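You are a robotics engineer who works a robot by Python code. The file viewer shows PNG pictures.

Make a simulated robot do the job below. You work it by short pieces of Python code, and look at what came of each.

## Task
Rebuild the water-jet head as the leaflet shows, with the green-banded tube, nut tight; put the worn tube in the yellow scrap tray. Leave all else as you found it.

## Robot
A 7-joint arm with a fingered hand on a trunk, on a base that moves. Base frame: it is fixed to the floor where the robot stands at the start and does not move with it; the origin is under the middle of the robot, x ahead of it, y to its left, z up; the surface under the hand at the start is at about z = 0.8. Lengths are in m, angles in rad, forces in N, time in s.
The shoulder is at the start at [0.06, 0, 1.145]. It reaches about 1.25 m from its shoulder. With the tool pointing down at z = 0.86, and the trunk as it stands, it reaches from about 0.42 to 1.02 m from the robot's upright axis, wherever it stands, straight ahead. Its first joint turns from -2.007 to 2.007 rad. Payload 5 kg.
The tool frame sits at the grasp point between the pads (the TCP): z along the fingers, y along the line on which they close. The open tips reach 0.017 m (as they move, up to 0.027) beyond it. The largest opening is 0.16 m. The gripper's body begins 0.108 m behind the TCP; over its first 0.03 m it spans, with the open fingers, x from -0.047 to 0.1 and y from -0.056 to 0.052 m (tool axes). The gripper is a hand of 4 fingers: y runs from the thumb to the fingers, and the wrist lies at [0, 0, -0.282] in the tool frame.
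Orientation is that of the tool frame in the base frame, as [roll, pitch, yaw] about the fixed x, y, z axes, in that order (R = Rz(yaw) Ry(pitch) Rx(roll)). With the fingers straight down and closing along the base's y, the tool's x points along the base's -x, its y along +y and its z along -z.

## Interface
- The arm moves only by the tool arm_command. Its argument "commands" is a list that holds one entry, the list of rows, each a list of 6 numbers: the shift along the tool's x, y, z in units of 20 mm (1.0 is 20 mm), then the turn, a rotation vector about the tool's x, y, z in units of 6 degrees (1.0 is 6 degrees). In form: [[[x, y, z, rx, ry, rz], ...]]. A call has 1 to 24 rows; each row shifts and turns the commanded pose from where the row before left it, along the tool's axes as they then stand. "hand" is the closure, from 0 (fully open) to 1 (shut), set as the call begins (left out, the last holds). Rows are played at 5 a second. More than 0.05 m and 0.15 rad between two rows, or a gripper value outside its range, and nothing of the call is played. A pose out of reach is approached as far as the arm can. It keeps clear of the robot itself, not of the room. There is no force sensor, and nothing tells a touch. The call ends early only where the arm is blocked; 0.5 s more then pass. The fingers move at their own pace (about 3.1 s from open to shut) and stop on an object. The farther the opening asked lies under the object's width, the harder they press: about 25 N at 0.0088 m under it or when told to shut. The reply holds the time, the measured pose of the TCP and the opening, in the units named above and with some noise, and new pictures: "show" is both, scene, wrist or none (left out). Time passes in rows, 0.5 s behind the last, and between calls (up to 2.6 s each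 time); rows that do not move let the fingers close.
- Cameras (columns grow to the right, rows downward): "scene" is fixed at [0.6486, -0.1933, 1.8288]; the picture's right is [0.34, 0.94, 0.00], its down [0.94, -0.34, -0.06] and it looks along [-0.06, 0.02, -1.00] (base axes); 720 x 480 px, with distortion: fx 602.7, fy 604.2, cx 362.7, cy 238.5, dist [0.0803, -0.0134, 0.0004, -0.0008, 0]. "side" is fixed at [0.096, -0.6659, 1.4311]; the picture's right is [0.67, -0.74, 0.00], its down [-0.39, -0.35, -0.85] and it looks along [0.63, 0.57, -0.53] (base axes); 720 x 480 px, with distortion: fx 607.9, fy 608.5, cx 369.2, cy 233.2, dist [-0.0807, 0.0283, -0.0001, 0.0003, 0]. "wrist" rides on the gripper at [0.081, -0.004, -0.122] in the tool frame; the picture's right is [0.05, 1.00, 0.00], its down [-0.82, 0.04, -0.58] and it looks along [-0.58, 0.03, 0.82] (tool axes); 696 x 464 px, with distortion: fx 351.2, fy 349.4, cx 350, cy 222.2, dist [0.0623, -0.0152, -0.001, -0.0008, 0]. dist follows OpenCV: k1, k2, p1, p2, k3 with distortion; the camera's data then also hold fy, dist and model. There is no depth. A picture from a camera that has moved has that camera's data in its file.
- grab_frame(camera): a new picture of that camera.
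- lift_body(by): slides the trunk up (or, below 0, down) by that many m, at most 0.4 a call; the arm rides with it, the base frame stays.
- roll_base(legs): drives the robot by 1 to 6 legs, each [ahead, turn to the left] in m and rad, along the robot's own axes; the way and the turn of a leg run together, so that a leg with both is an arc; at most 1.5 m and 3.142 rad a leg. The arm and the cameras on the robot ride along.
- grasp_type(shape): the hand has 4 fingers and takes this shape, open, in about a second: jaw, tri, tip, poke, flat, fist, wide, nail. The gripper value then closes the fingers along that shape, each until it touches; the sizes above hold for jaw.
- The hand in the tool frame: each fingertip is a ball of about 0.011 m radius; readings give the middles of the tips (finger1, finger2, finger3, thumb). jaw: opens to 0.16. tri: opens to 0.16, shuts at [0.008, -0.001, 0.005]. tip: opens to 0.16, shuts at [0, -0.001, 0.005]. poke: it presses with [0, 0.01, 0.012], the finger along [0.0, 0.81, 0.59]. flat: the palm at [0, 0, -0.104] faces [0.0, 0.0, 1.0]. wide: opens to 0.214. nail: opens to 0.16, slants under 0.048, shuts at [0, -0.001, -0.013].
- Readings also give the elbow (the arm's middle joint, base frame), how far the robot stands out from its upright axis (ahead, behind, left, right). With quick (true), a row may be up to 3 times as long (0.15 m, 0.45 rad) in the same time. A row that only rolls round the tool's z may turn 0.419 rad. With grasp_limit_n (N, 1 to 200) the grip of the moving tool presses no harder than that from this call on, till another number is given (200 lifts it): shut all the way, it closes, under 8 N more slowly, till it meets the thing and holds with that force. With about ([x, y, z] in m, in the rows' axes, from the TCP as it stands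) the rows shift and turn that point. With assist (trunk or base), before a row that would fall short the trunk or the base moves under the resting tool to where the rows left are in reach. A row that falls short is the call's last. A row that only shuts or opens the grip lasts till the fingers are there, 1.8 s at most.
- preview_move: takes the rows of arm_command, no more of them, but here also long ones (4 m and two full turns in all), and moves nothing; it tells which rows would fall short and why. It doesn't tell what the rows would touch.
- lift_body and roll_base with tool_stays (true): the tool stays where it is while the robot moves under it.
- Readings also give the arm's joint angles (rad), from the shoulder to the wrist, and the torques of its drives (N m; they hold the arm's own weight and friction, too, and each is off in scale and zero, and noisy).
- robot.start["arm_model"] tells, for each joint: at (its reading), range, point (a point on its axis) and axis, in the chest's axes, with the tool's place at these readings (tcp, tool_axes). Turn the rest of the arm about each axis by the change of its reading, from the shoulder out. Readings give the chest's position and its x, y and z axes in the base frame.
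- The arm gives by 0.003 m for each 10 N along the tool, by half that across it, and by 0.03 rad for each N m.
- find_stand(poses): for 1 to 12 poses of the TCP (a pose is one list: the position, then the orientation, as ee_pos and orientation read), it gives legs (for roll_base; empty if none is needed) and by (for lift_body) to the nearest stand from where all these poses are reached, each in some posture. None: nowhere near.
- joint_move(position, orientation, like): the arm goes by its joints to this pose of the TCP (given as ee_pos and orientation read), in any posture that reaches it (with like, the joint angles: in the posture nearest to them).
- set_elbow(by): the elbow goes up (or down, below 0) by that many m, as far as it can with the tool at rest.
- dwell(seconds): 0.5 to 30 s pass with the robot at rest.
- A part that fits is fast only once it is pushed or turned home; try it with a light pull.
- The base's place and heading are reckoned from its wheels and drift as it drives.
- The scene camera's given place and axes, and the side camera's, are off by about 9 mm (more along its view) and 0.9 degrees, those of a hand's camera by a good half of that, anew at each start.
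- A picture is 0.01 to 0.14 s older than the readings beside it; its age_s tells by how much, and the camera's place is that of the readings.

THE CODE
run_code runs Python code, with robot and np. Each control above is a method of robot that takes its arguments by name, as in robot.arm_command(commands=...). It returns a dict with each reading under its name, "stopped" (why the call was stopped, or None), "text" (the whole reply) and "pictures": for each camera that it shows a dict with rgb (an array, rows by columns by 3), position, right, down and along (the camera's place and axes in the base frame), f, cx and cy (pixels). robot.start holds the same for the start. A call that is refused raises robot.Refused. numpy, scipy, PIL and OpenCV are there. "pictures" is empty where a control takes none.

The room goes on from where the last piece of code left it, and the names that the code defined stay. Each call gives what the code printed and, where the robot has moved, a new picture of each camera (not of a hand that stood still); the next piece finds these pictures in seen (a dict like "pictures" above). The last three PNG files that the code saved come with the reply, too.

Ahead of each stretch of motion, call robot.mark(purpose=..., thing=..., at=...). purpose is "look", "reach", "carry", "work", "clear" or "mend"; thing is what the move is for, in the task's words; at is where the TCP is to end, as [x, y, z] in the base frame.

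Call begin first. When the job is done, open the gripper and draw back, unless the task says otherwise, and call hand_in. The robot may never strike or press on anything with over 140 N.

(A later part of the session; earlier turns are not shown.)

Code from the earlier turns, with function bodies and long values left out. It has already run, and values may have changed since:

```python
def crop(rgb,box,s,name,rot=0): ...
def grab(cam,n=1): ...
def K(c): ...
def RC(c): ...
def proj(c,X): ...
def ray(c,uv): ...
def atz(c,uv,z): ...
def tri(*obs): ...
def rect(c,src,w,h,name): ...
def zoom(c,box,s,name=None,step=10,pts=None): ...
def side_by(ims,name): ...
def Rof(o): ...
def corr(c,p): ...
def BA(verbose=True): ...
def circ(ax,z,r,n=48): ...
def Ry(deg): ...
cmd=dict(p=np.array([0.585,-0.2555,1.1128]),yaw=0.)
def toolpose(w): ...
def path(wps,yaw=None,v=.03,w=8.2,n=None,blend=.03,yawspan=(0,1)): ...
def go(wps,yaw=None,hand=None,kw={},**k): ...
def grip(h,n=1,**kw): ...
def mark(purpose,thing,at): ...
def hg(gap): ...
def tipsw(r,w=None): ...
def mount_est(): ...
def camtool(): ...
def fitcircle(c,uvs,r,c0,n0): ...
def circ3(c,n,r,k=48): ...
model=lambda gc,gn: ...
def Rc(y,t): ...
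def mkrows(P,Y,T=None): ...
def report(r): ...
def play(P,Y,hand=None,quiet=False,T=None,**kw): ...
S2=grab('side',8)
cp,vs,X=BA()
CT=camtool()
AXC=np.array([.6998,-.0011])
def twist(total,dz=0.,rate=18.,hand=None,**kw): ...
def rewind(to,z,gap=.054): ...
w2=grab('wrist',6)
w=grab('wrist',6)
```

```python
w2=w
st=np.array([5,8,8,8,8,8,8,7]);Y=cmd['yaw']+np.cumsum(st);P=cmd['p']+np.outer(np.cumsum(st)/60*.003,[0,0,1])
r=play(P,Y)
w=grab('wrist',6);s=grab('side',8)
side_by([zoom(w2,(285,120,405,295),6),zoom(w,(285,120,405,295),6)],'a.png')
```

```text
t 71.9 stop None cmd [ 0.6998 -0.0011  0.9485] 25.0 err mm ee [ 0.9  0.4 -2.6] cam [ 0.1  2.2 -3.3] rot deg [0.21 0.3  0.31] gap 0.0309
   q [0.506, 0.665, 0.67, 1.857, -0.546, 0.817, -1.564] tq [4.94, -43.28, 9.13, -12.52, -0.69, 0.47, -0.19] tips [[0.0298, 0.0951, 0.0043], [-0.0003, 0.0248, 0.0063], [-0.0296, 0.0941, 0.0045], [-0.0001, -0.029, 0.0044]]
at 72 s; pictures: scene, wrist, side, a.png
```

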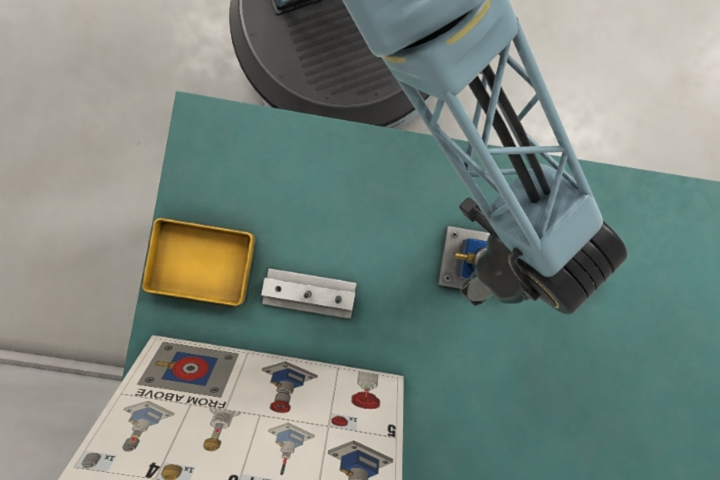

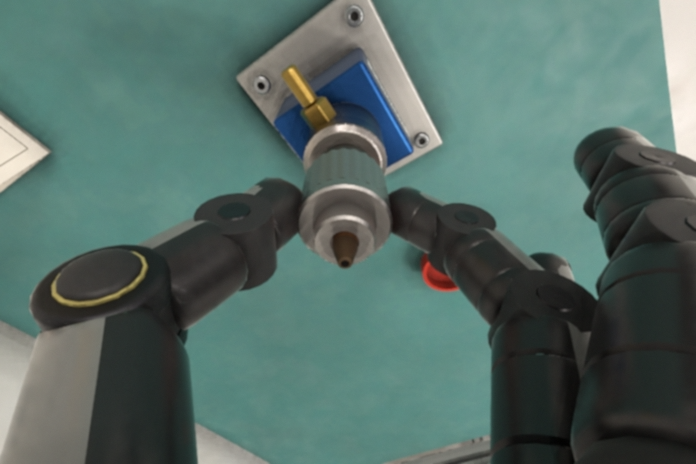

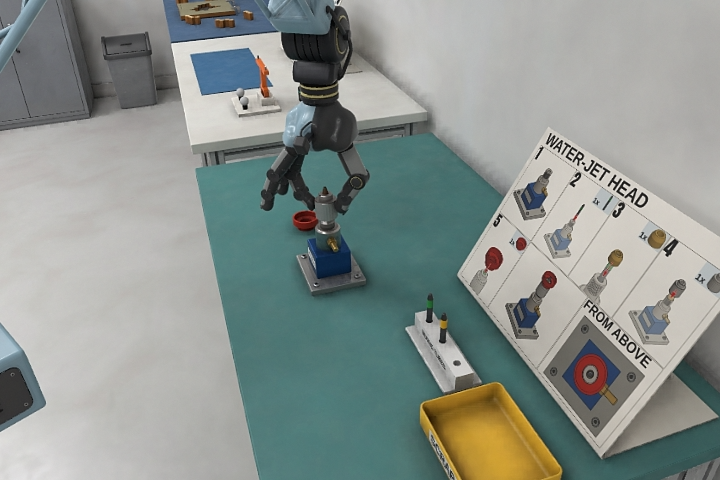

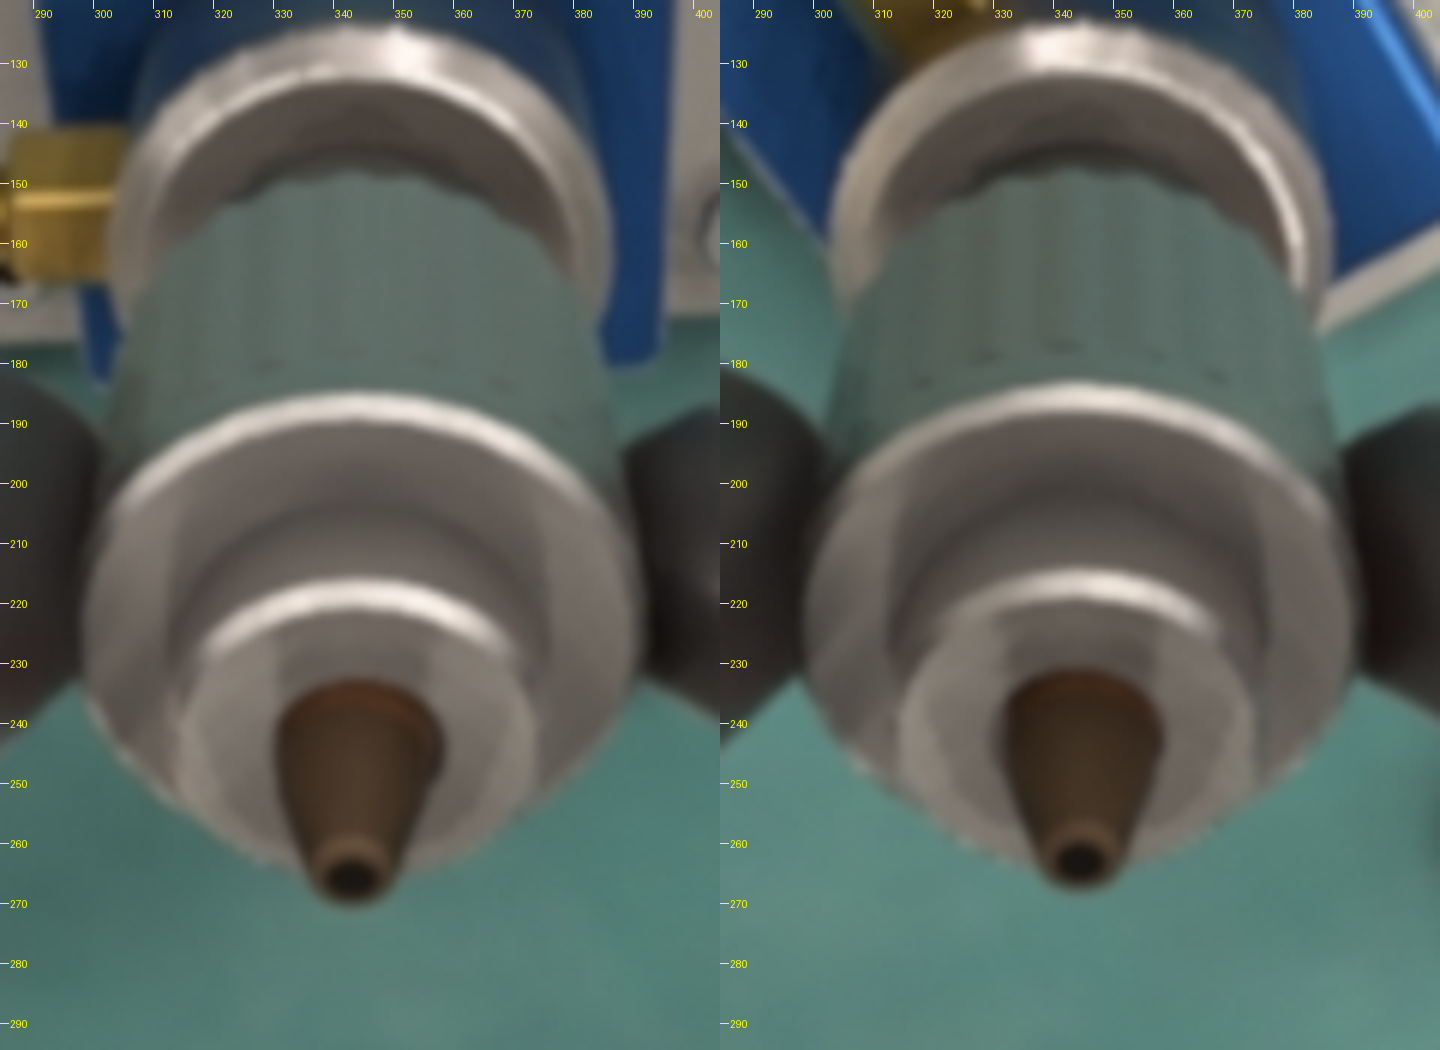

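```python
w2=w
r=twist(82,dz=-.0008)
w=grab('wrist',6);s=grab('side',8)
side_by([zoom(w2,(285,120,405,295),6),zoom(w,(285,120,405,295),6)],'a.png')
```

```text
t 73.6 stop None cmd [ 0.6998 -0.0011  0.9477] 107.0 err mm ee [-0.5  0.  -0.6] cam [ 0.9  0.9 -1.1] rot deg [-0.18  0.04  0.54] gap 0.0309
   q [0.702, 0.808, 0.979, 1.859, -0.834, 0.949, -2.78] tq [5.74, -41.34, 13.28, -10.4, -0.78, 0.56, -0.18] tips [[0.0298, 0.0951, 0.0043], [-0.0003, 0.0248, 0.0063], [-0.0296, 0.0941, 0.0045], [-0.0001, -0.029, 0.0043]]
at 74 s; pictures: scene, wrist, side, a.png
```

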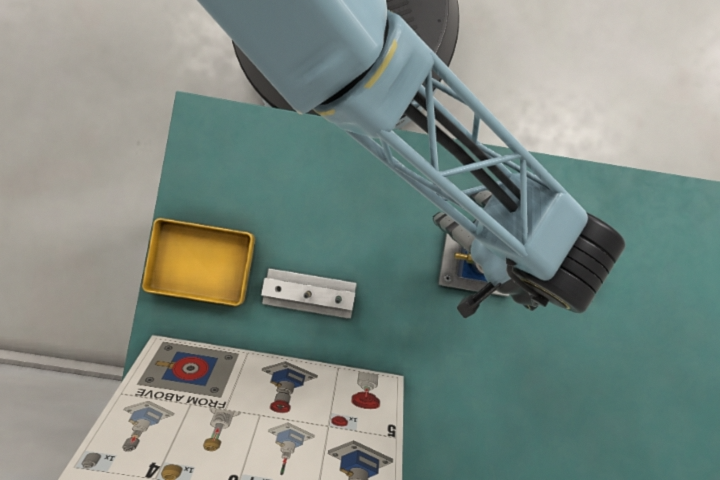

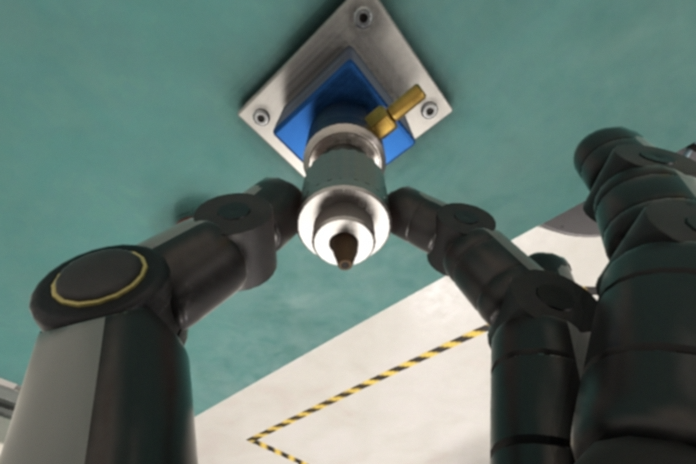

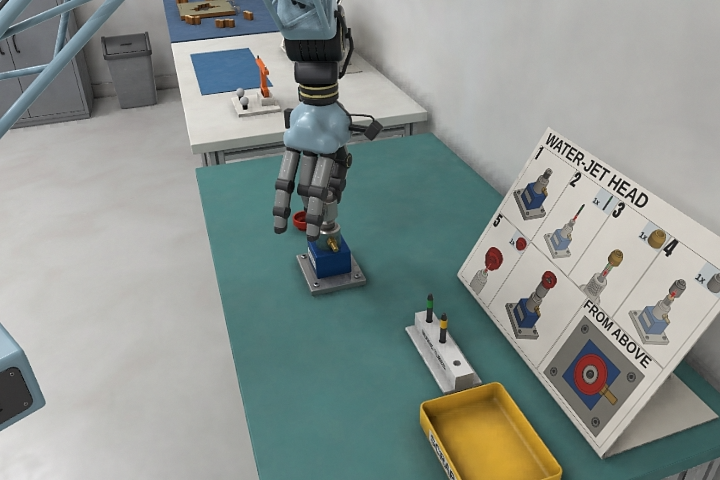

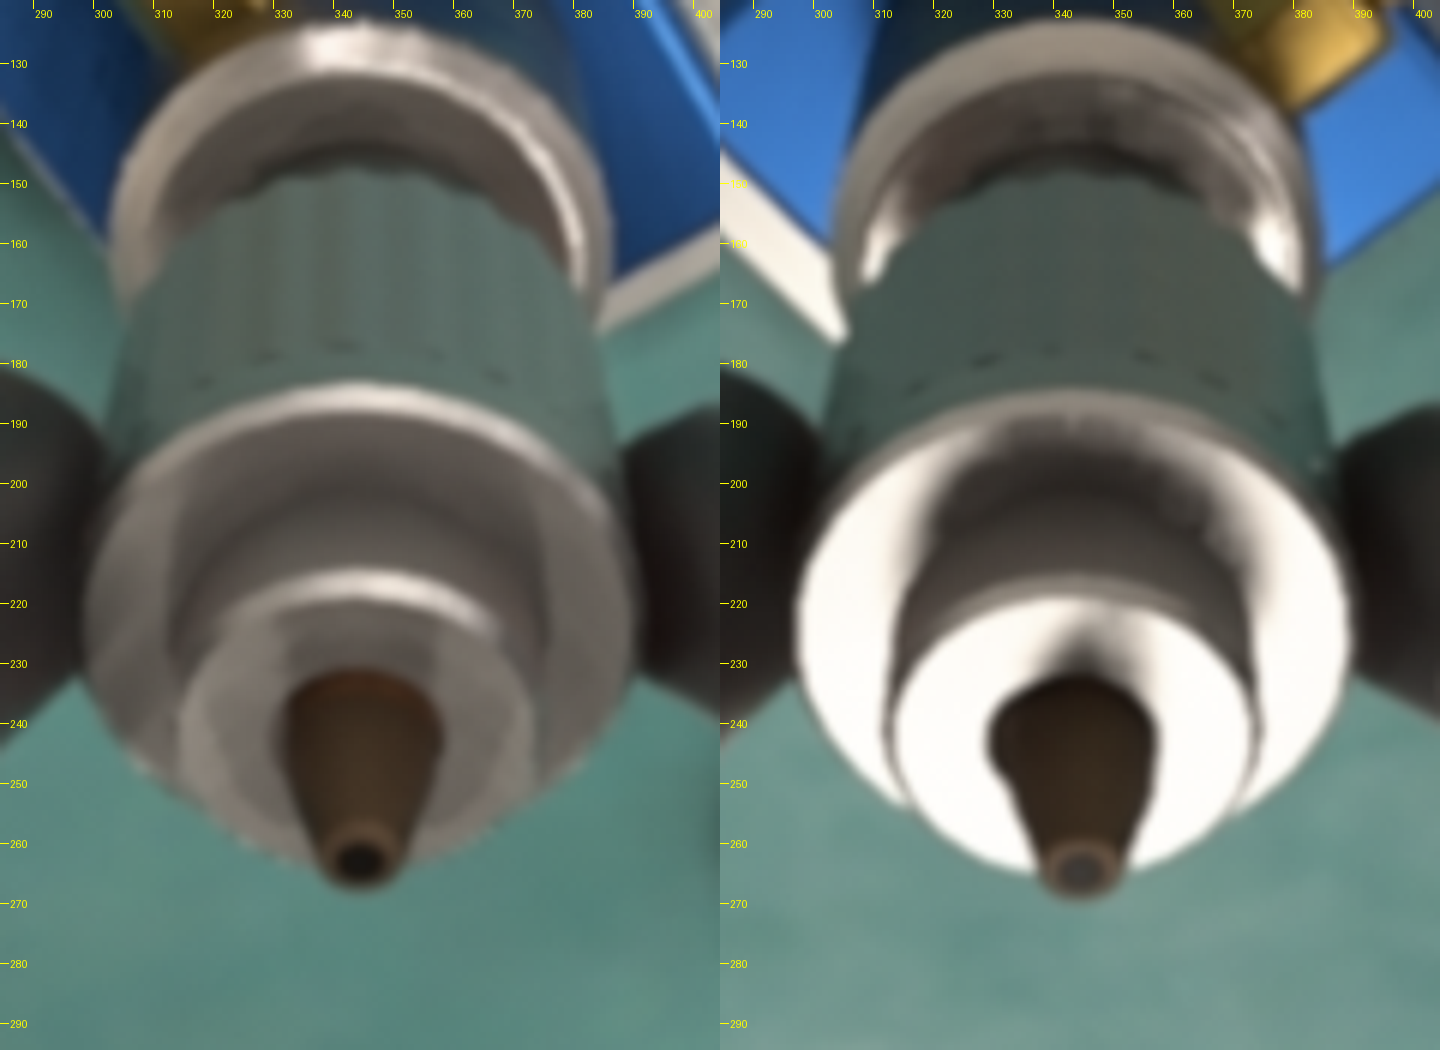

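```python
r=rewind(-255,.943)
r=grip(1.0,n=2)
w2=grab('wrist',6)
def twist2(total,dz0,dz1,rate=18.,**kw):
    sg=np.sign(total);a=abs(total)
    n=int(np.ceil((a-42)/rate));st=np.r_[8,13,np.full(n,(a-42)/n),13,8]
    Y=cmd['yaw']+sg*np.cumsum(st);P=np.tile(cmd['p'],(len(Y),1))
    P[:,2]+=dz0;P[-1,2]+=dz1
    return play(P,Y,**kw)
r=twist2(300,.003,.0015)
w=grab('wrist',6);s=grab('side',8)
side_by([zoom(w2,(285,120,405,295),6),zoom(w,(285,120,405,295),6)],'a.png')
side_by([zoom(S2,(295,170,360,250),10),zoom(s,(295,170,360,250),10)],'b.png')
```

```text
t 79.0 stop None cmd [ 0.6998 -0.0011  0.943 ] -255.0 err mm ee [-1.9  2.   1.9] cam [-1.3  0.6  1.5] rot deg [ 0.22 -0.02 -0.06] gap 0.0555
   q [-0.408, 0.627, -0.539, 1.861, 0.449, 0.777, 2.506] tq [3.08, -35.97, -3.55, -8.21, -0.2, -0.19, -0.27] tips [[0.0292, 0.125, -0.0153], [0.0005, 0.0375, 0.0057], [-0.0299, 0.1234, -0.0152], [-0.0004, -0.0397, 0.0048]]
t 81.3 stop None cmd [ 0.6998 -0.0011  0.943 ] -255.0 err mm ee [-1.7  1.8  1.5] cam [-0.5  0.6  0.4] rot deg [0.16 0.01 0.31] gap 0.0337
   q [-0.408, 0.627, -0.538, 1.861, 0.447, 0.777, 2.503] tq [3.13, -36.75, -3.98, -8.36, -0.21, 0.25, -0.06] tips [[0.0301, 0.1061, 0.0001], [0.0001, 0.0246, 0.0055], [-0.0303, 0.106, -0.0016], [0.0005, -0.0281, 0.0032]]
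t 85.7 stop None cmd [ 0.6998 -0.0011  0.9475] 45.0 err mm ee [-0.7  0.5  0.3] cam [-1.8  1.2  1.4] rot deg [ 0.06 -0.1   0.42] gap 0.0329
   q [0.557, 0.686, 0.744, 1.861, -0.614, 0.838, -1.862] tq [2.74, -35.72, 9.61, -8.72, -0.04, -0.12, -0.07] tips [[0.0303, 0.1037, 0.0023], [-0.0005, 0.0257, 0.0063], [-0.0301, 0.0949, 0.0039], [0.0004, -0.0285, 0.0035]]
at 86 s; pictures: scene, wrist, side, a.png, b.png
```

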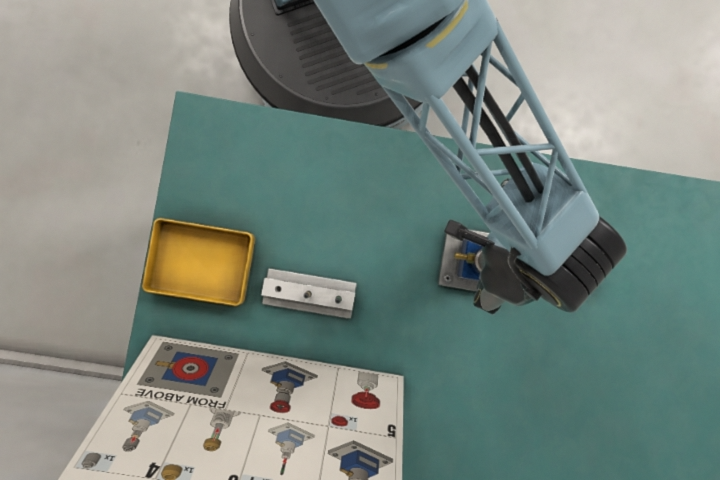

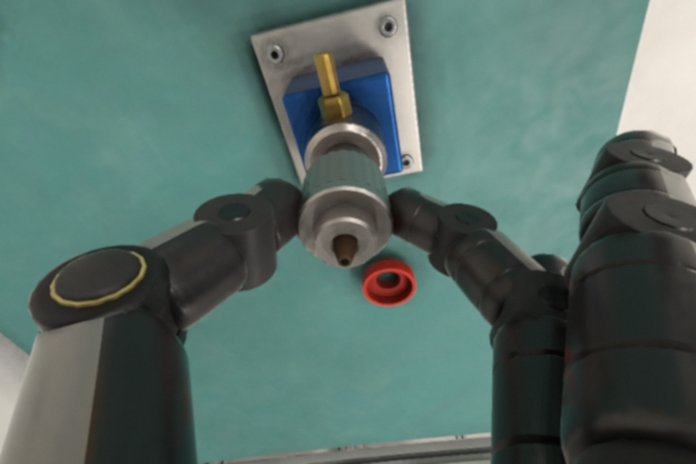

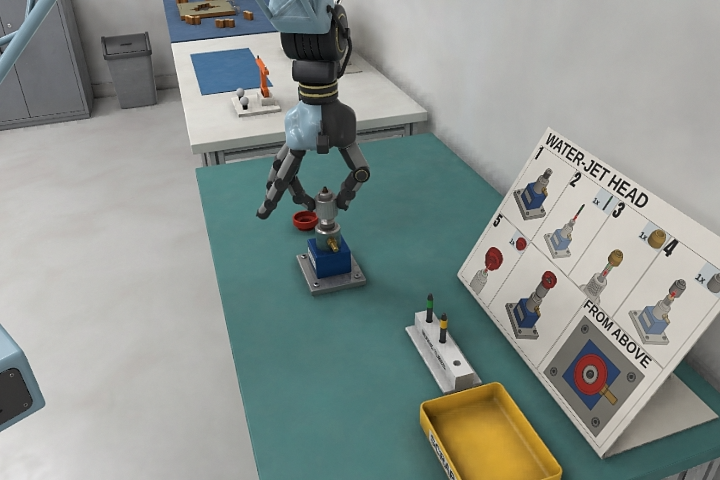

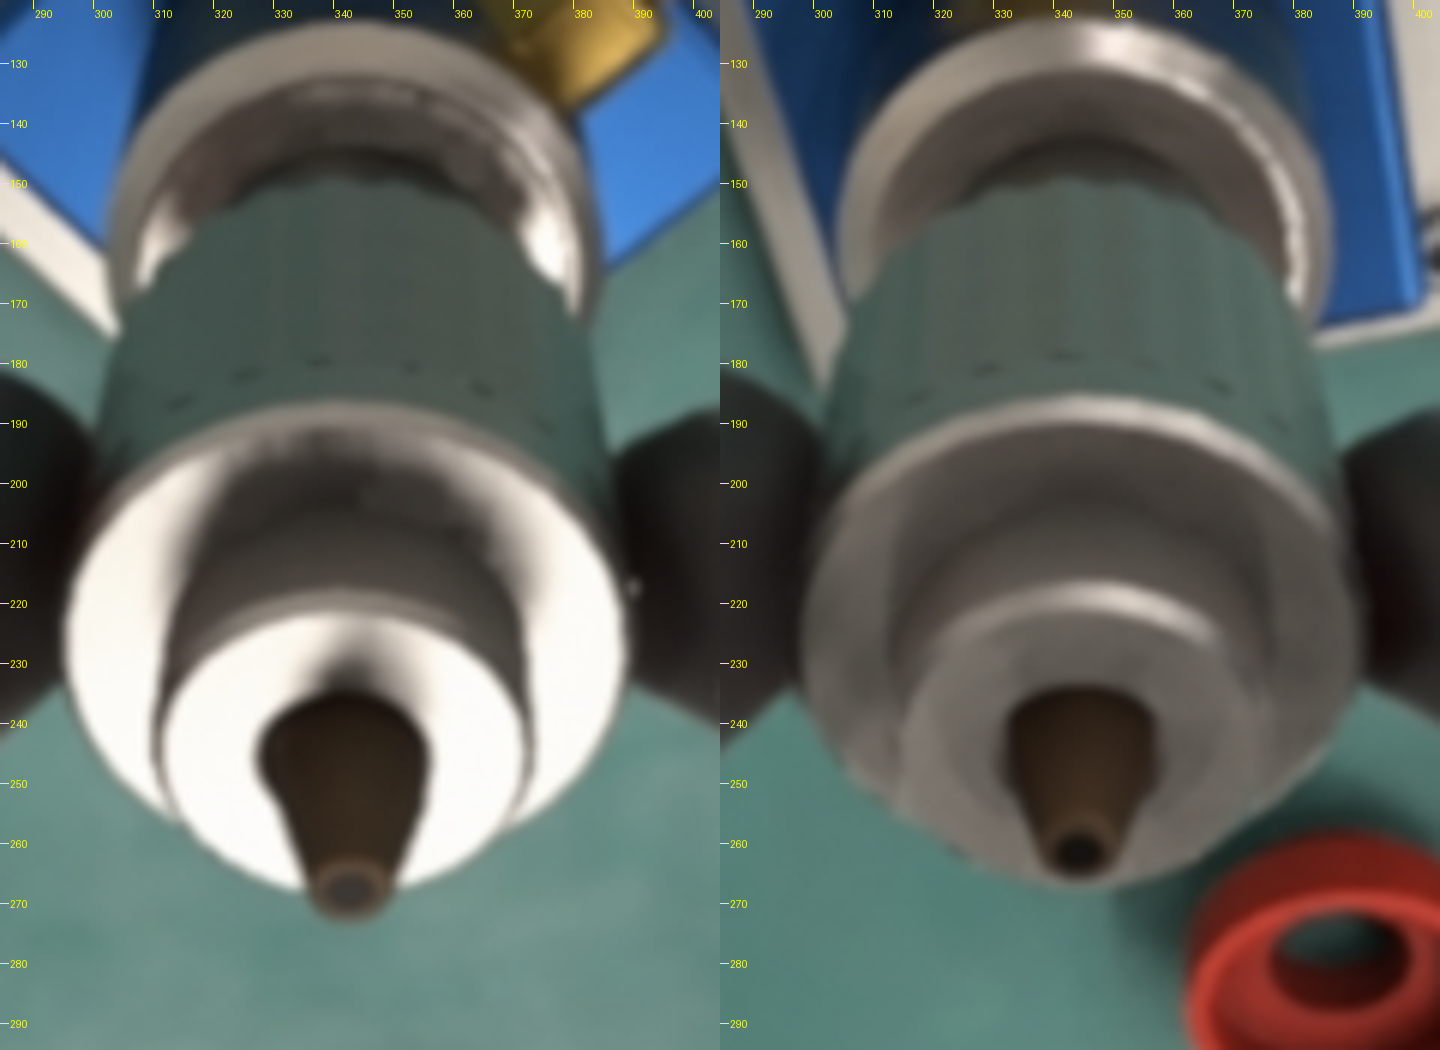

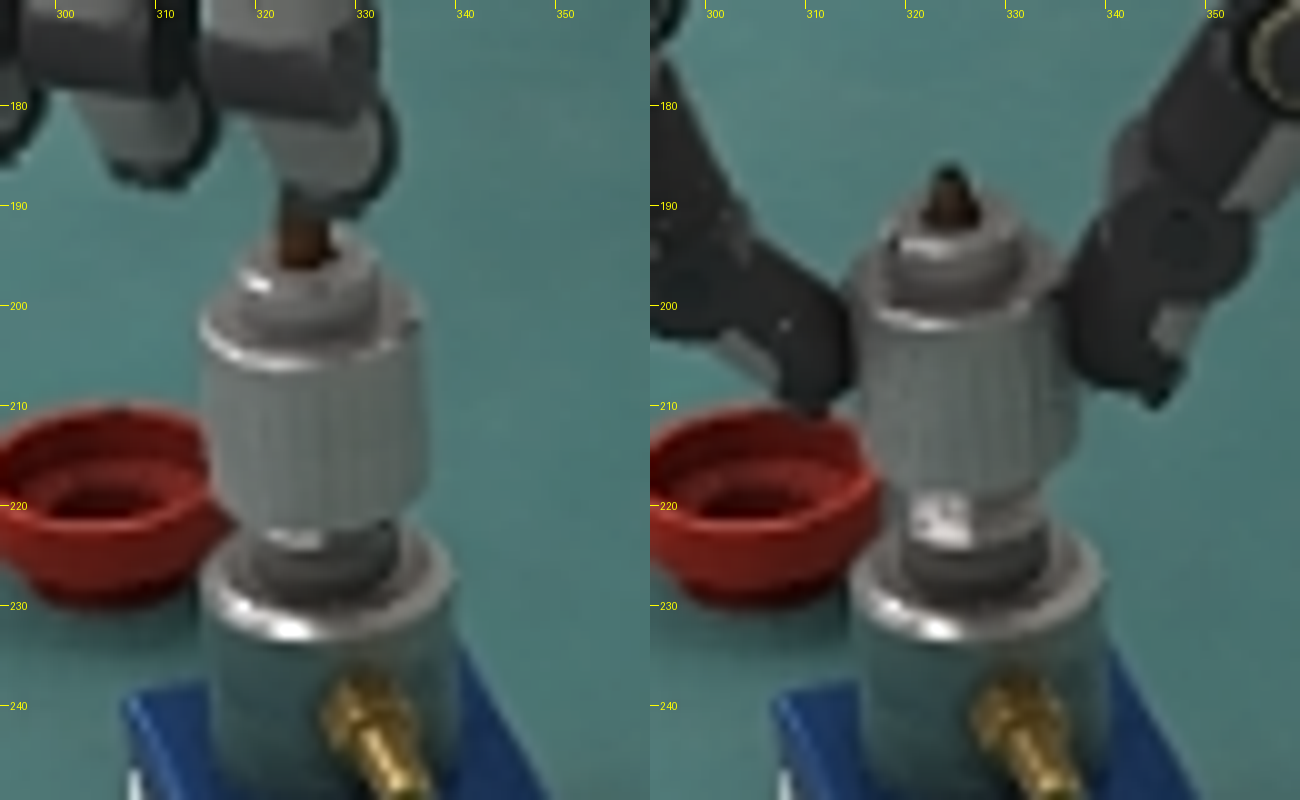

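```python
Wnf=w;pnf=cmd['p'].copy()
NP=np.array([.705,.135])
mark('carry','nut',[*NP,.826])
zs=np.cumsum([.002,.004,.005,.006,.008,.01,.012,.012,.008])
r=play(pnf+np.outer(zs,[0,0,1]),np.full(len(zs),cmd['yaw']))
W3=grab('wrist',6);S3=grab('side',10)
side_by([zoom(S3,(295,145,360,245),10),zoom(W3,(285,60,405,295),4)],'a.png')
```

```text
t 88.0 stop None cmd [ 0.6998 -0.0011  1.0145] 45.0 err mm ee [-1.9  0.5  1.8] cam [-2.   0.9  2.3] rot deg [ 0.12 -0.09  0.25] gap 0.0329
   q [0.604, 0.602, 0.808, 1.827, -0.531, 0.939, -1.922] tq [1.87, -33.65, 9.24, -9.5, 0.05, -0.12, -0.13] tips [[0.0303, 0.1037, 0.0023], [-0.0005, 0.0257, 0.0063], [-0.0301, 0.0949, 0.0039], [0.0004, -0.0285, 0.0035]]
at 88 s; pictures: scene, wrist, side, a.png
```

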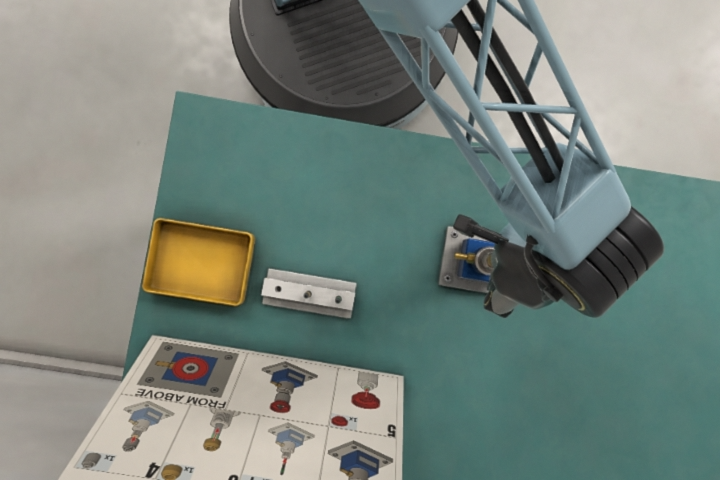

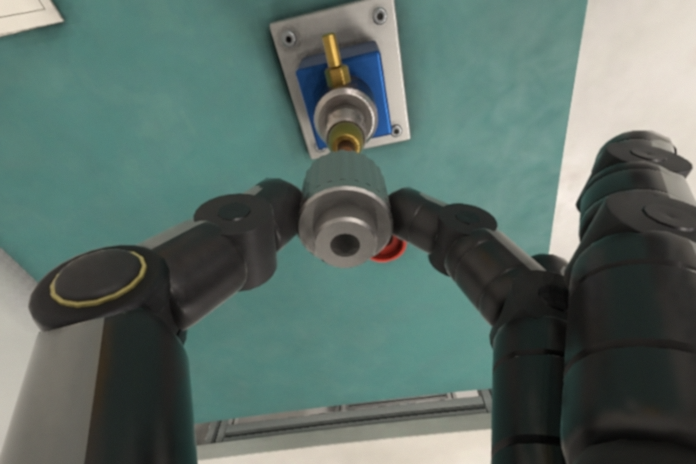

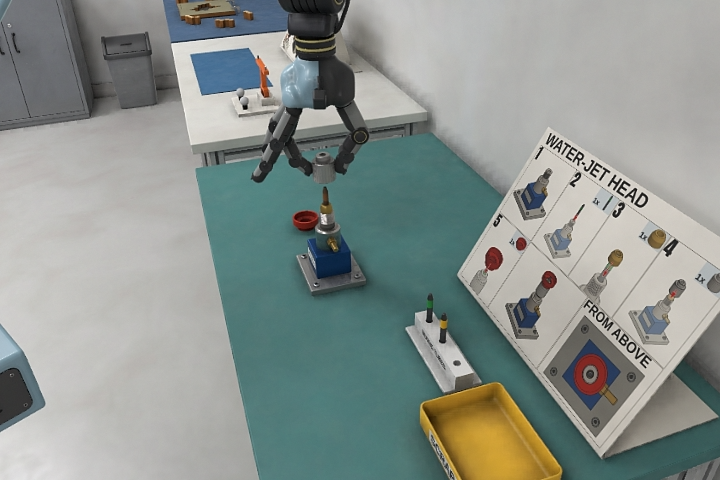

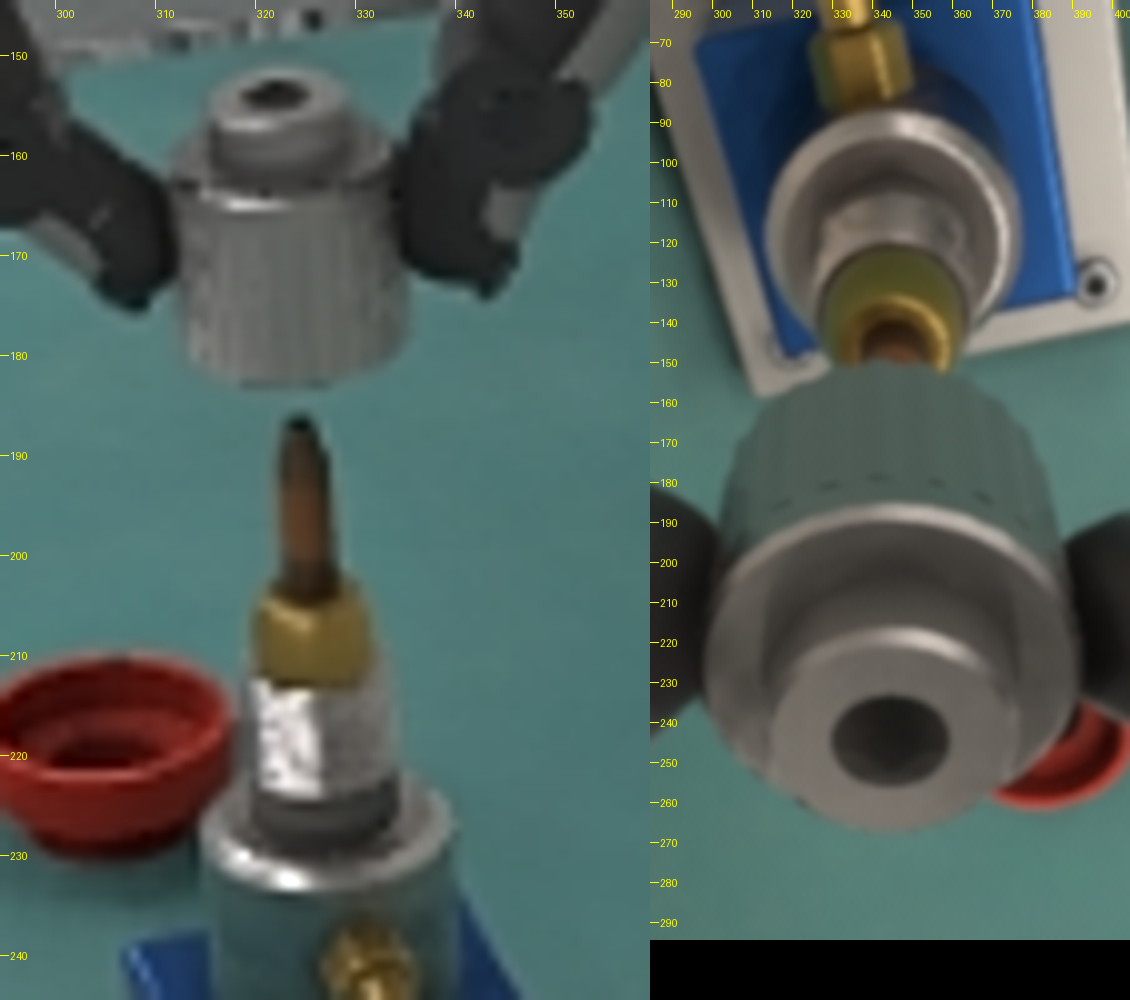

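```python
AX=np.array([.6999,.0002])
prof=[(0.9265,.012),(0.9265,.0102),(0.935,.0102),(0.9405,.0075),(0.904,.012),(0.974,.0025),(0.963,.0047)]
pt=cmd['p']+[-.0019,.0008,.002]
nprof=[(pt[2]-.0265,.018),(pt[2]+.0062,.018),(pt[2]+.0175,.0115)]
pts=np.vstack([circ(AX,z,r,28) for z,r in prof]+[circ(pt,z,r,36) for z,r in nprof])
side_by([zoom(S3,(305,145,345,235),14),zoom(S3,(305,145,345,235),14,pts=proj(vs['S'],pts))],'a.png')
ptsT=np.vstack([circ((0,0),z,r,36) for z,r in [(.0265,.018),(-.0062,.018),(-.0175,.0115),(-.0175,.005)]])
ptsT2=np.vstack([circ((0,0),pt[2]-z,r,28) for z,r in prof[:4]])
zoom(W3,(285,80,405,280),6,'b.png',pts=np.vstack([proj(CT,ptsT),proj(corr(W3,cp['W']),np.vstack([circ(AX,z,r,28) for z,r in prof[:4]]))]))
```

```text
at 88 s; pictures: a.png, b.png
```

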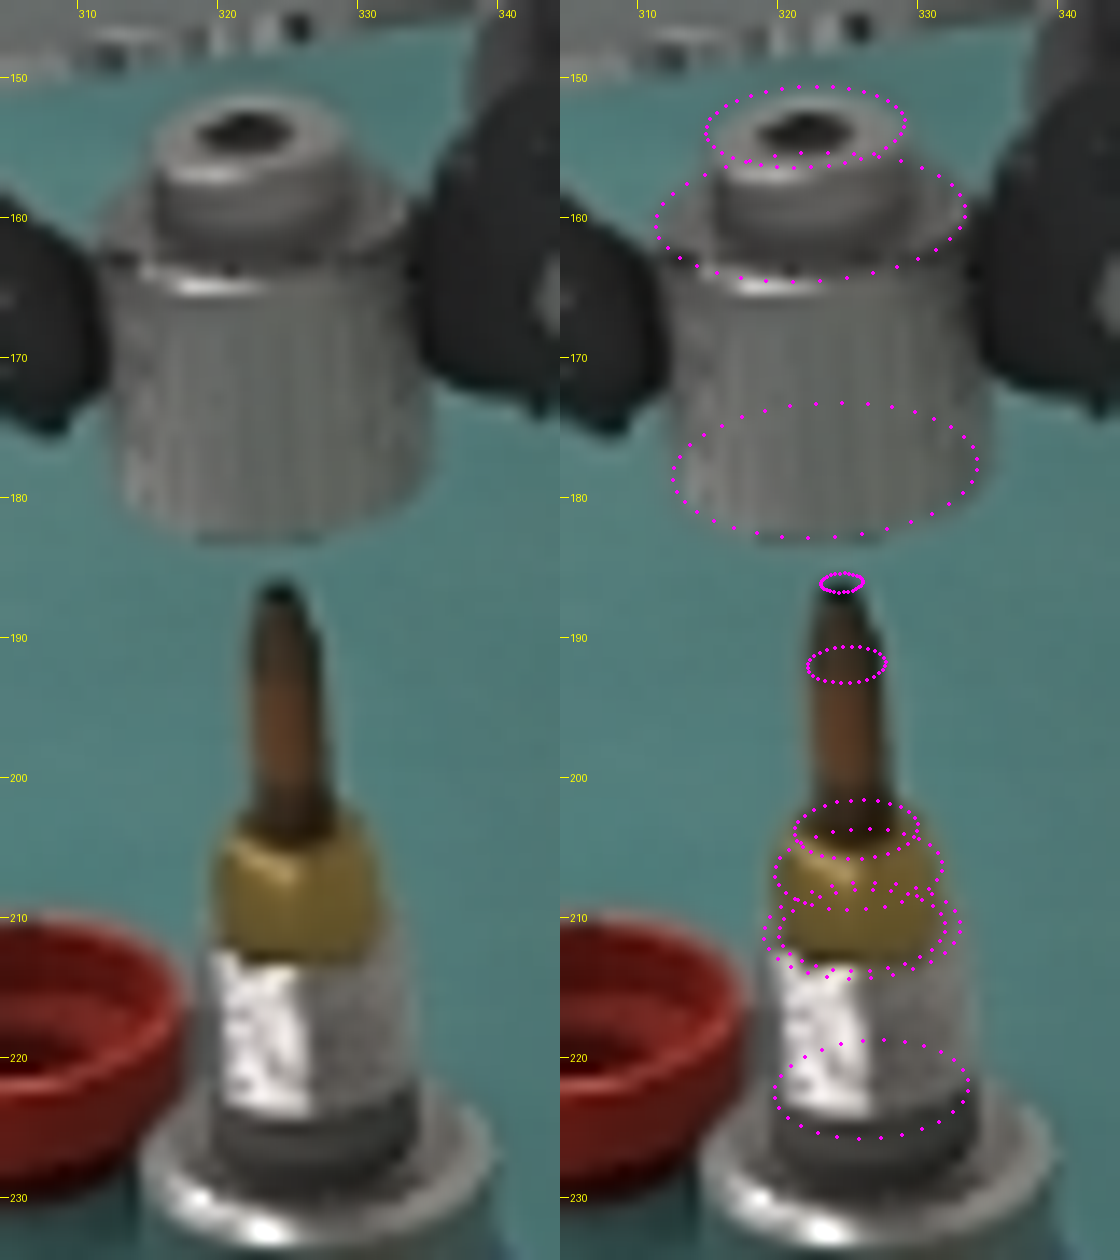

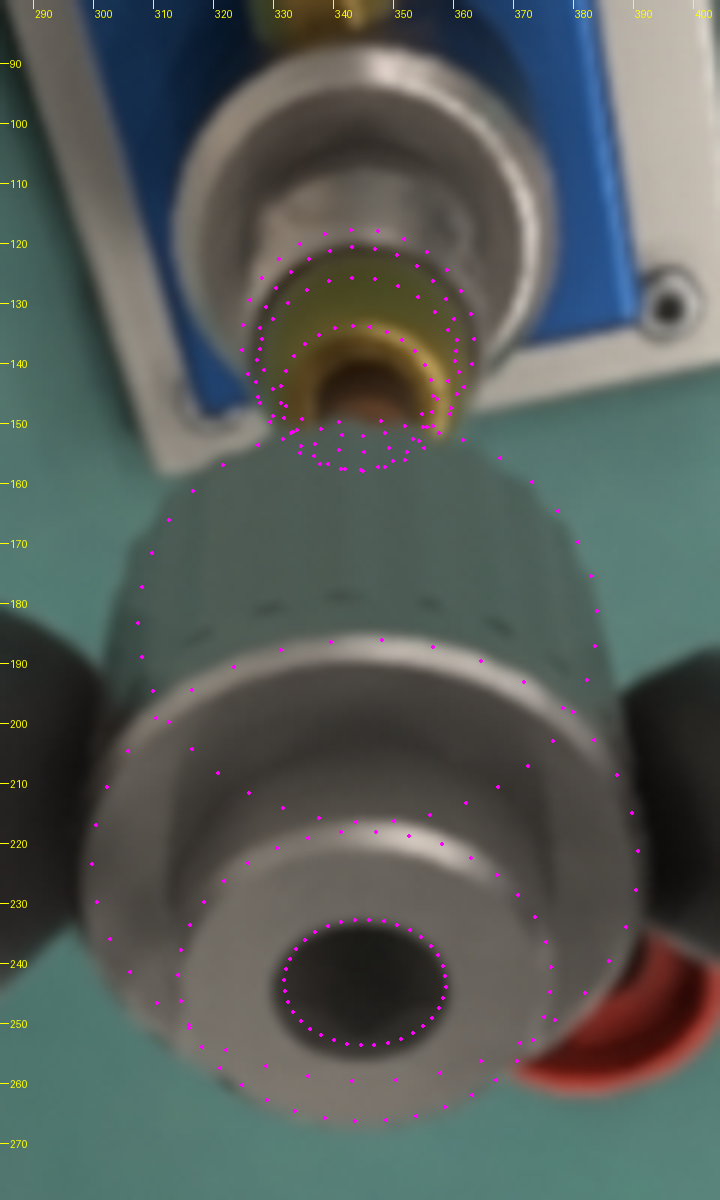

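```python
NP=np.array([.565,-.06])
mark('carry','nut',[*NP,.829])
P,Y=path([[*NP,1.0145],[*NP,.836]],v=.03,blend=.08)
P=np.vstack([P,[*NP,.832],[*NP,.830],[*NP,.8285]]);Y=np.r_[Y,[Y[-1]]*3]
r=play(P,Y)
w=grab('wrist',6);s=grab('side',8);u=proj(vs['S'],cmd['p'])
side_by([zoom(s,(u[0]-45,u[1]-45,u[0]+45,u[1]+45),9),zoom(w,(285,120,405,295),5)],'a.png')
```

```text
t 91.3 stop None cmd [ 0.565  -0.06    0.8285] 45.0 err mm ee [-0.9 -1.4  1.3] cam [0.1 1.5 2. ] rot deg [ 0.1  -0.01  0.25] gap 0.0331
   q [0.585, 0.677, 0.546, 2.213, -0.82, 0.459, -1.738] tq [2.41, -33.6, 7.61, -3.46, -0.04, -0.21, -0.07] tips [[0.0303, 0.1037, 0.0023], [-0.0005, 0.0257, 0.0063], [-0.0301, 0.094, 0.0048], [0.0004, -0.0285, 0.0035]]
at 91 s; pictures: scene, wrist, side, a.png
```

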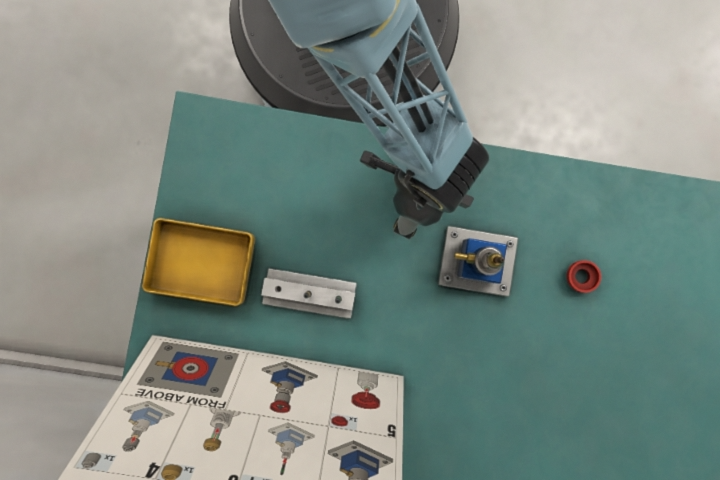

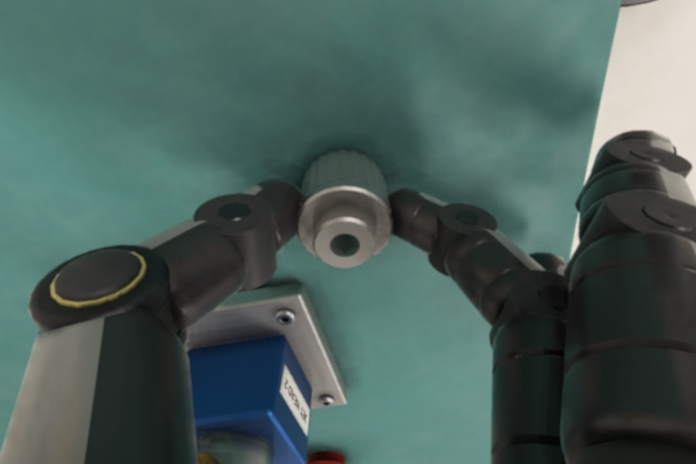

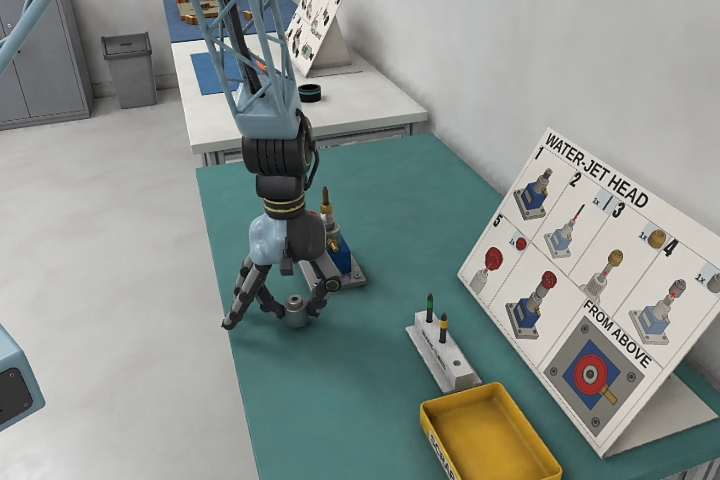

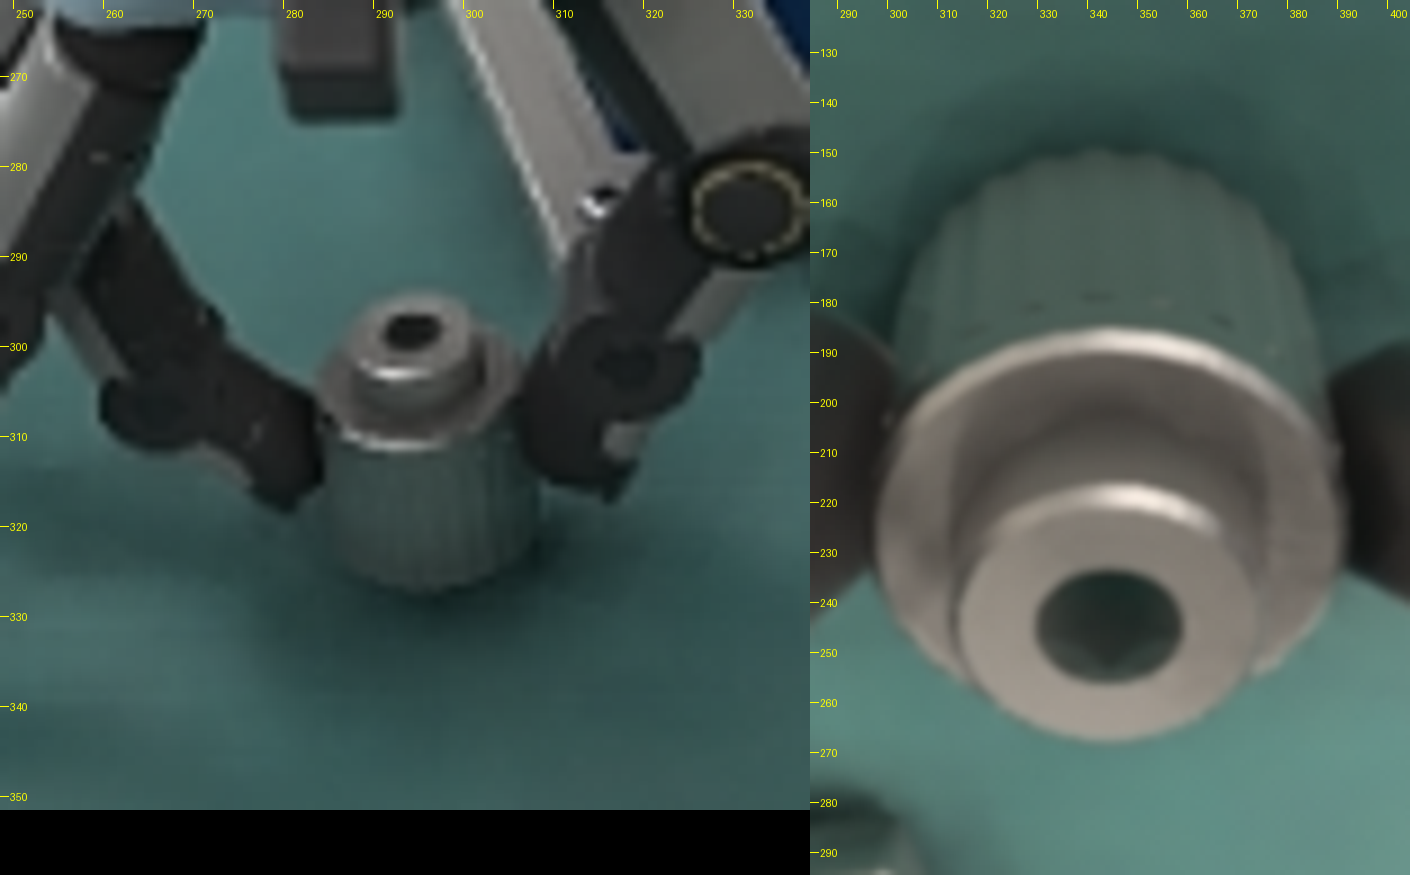

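```python
Wn_held=w;pn_set=cmd['p'].copy()
mark('clear','nut',[*NP,.9])
r=grip(hg(.048))
Wn_free=grab('wrist',6);Sn_free=grab('side',8)
mark('reach','brass collet',[*AXC,.940])
r=go([[*NP,1.02],[*AXC,1.02],[*AXC,.962]],v=.035,blend=.07)
W4=grab('wrist',6);S4=grab('side',10);C4=grab('scene',6)
side_by([zoom(Wn_held,(285,120,405,295),5),zoom(Wn_free,(285,120,405,295),5)],'a.png')
side_by([zoom(S4,(290,160,360,240),10),zoom(W4,(270,100,420,280),5)],'b.png')
```

```text
t 93.2 stop None cmd [ 0.565  -0.06    0.8285] 45.0 err mm ee [-1.  -1.2  1.2] cam [0.  1.6 2. ] rot deg [ 0.09 -0.03  0.24] gap 0.0507
   q [0.585, 0.677, 0.546, 2.213, -0.82, 0.459, -1.737] tq [2.0, -33.07, 6.3, -3.56, 0.04, -0.13, -0.04] tips [[0.0299, 0.1221, -0.0127], [-0.0005, 0.0355, 0.0059], [-0.0298, 0.1246, -0.0152], [-0.0004, -0.0365, 0.0042]]
t 96.3 stop None cmd [ 0.6998 -0.0011  0.962 ] 45.0 err mm ee [-0.6 -1.1  0.4] cam [-0.7  0.5  0.3] rot deg [ 0.04 -0.05  0.22] gap 0.0507
   q [0.572, 0.672, 0.764, 1.854, -0.602, 0.862, -1.869] tq [2.45, -35.66, 9.75, -8.33, 0.09, -0.18, -0.14] tips [[0.0299, 0.1221, -0.0127], [-0.0005, 0.0355, 0.0059], [-0.0298, 0.1246, -0.0152], [-0.0004, -0.0365, 0.0042]]
at 96 s; pictures: scene, wrist, side, a.png, b.png
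```

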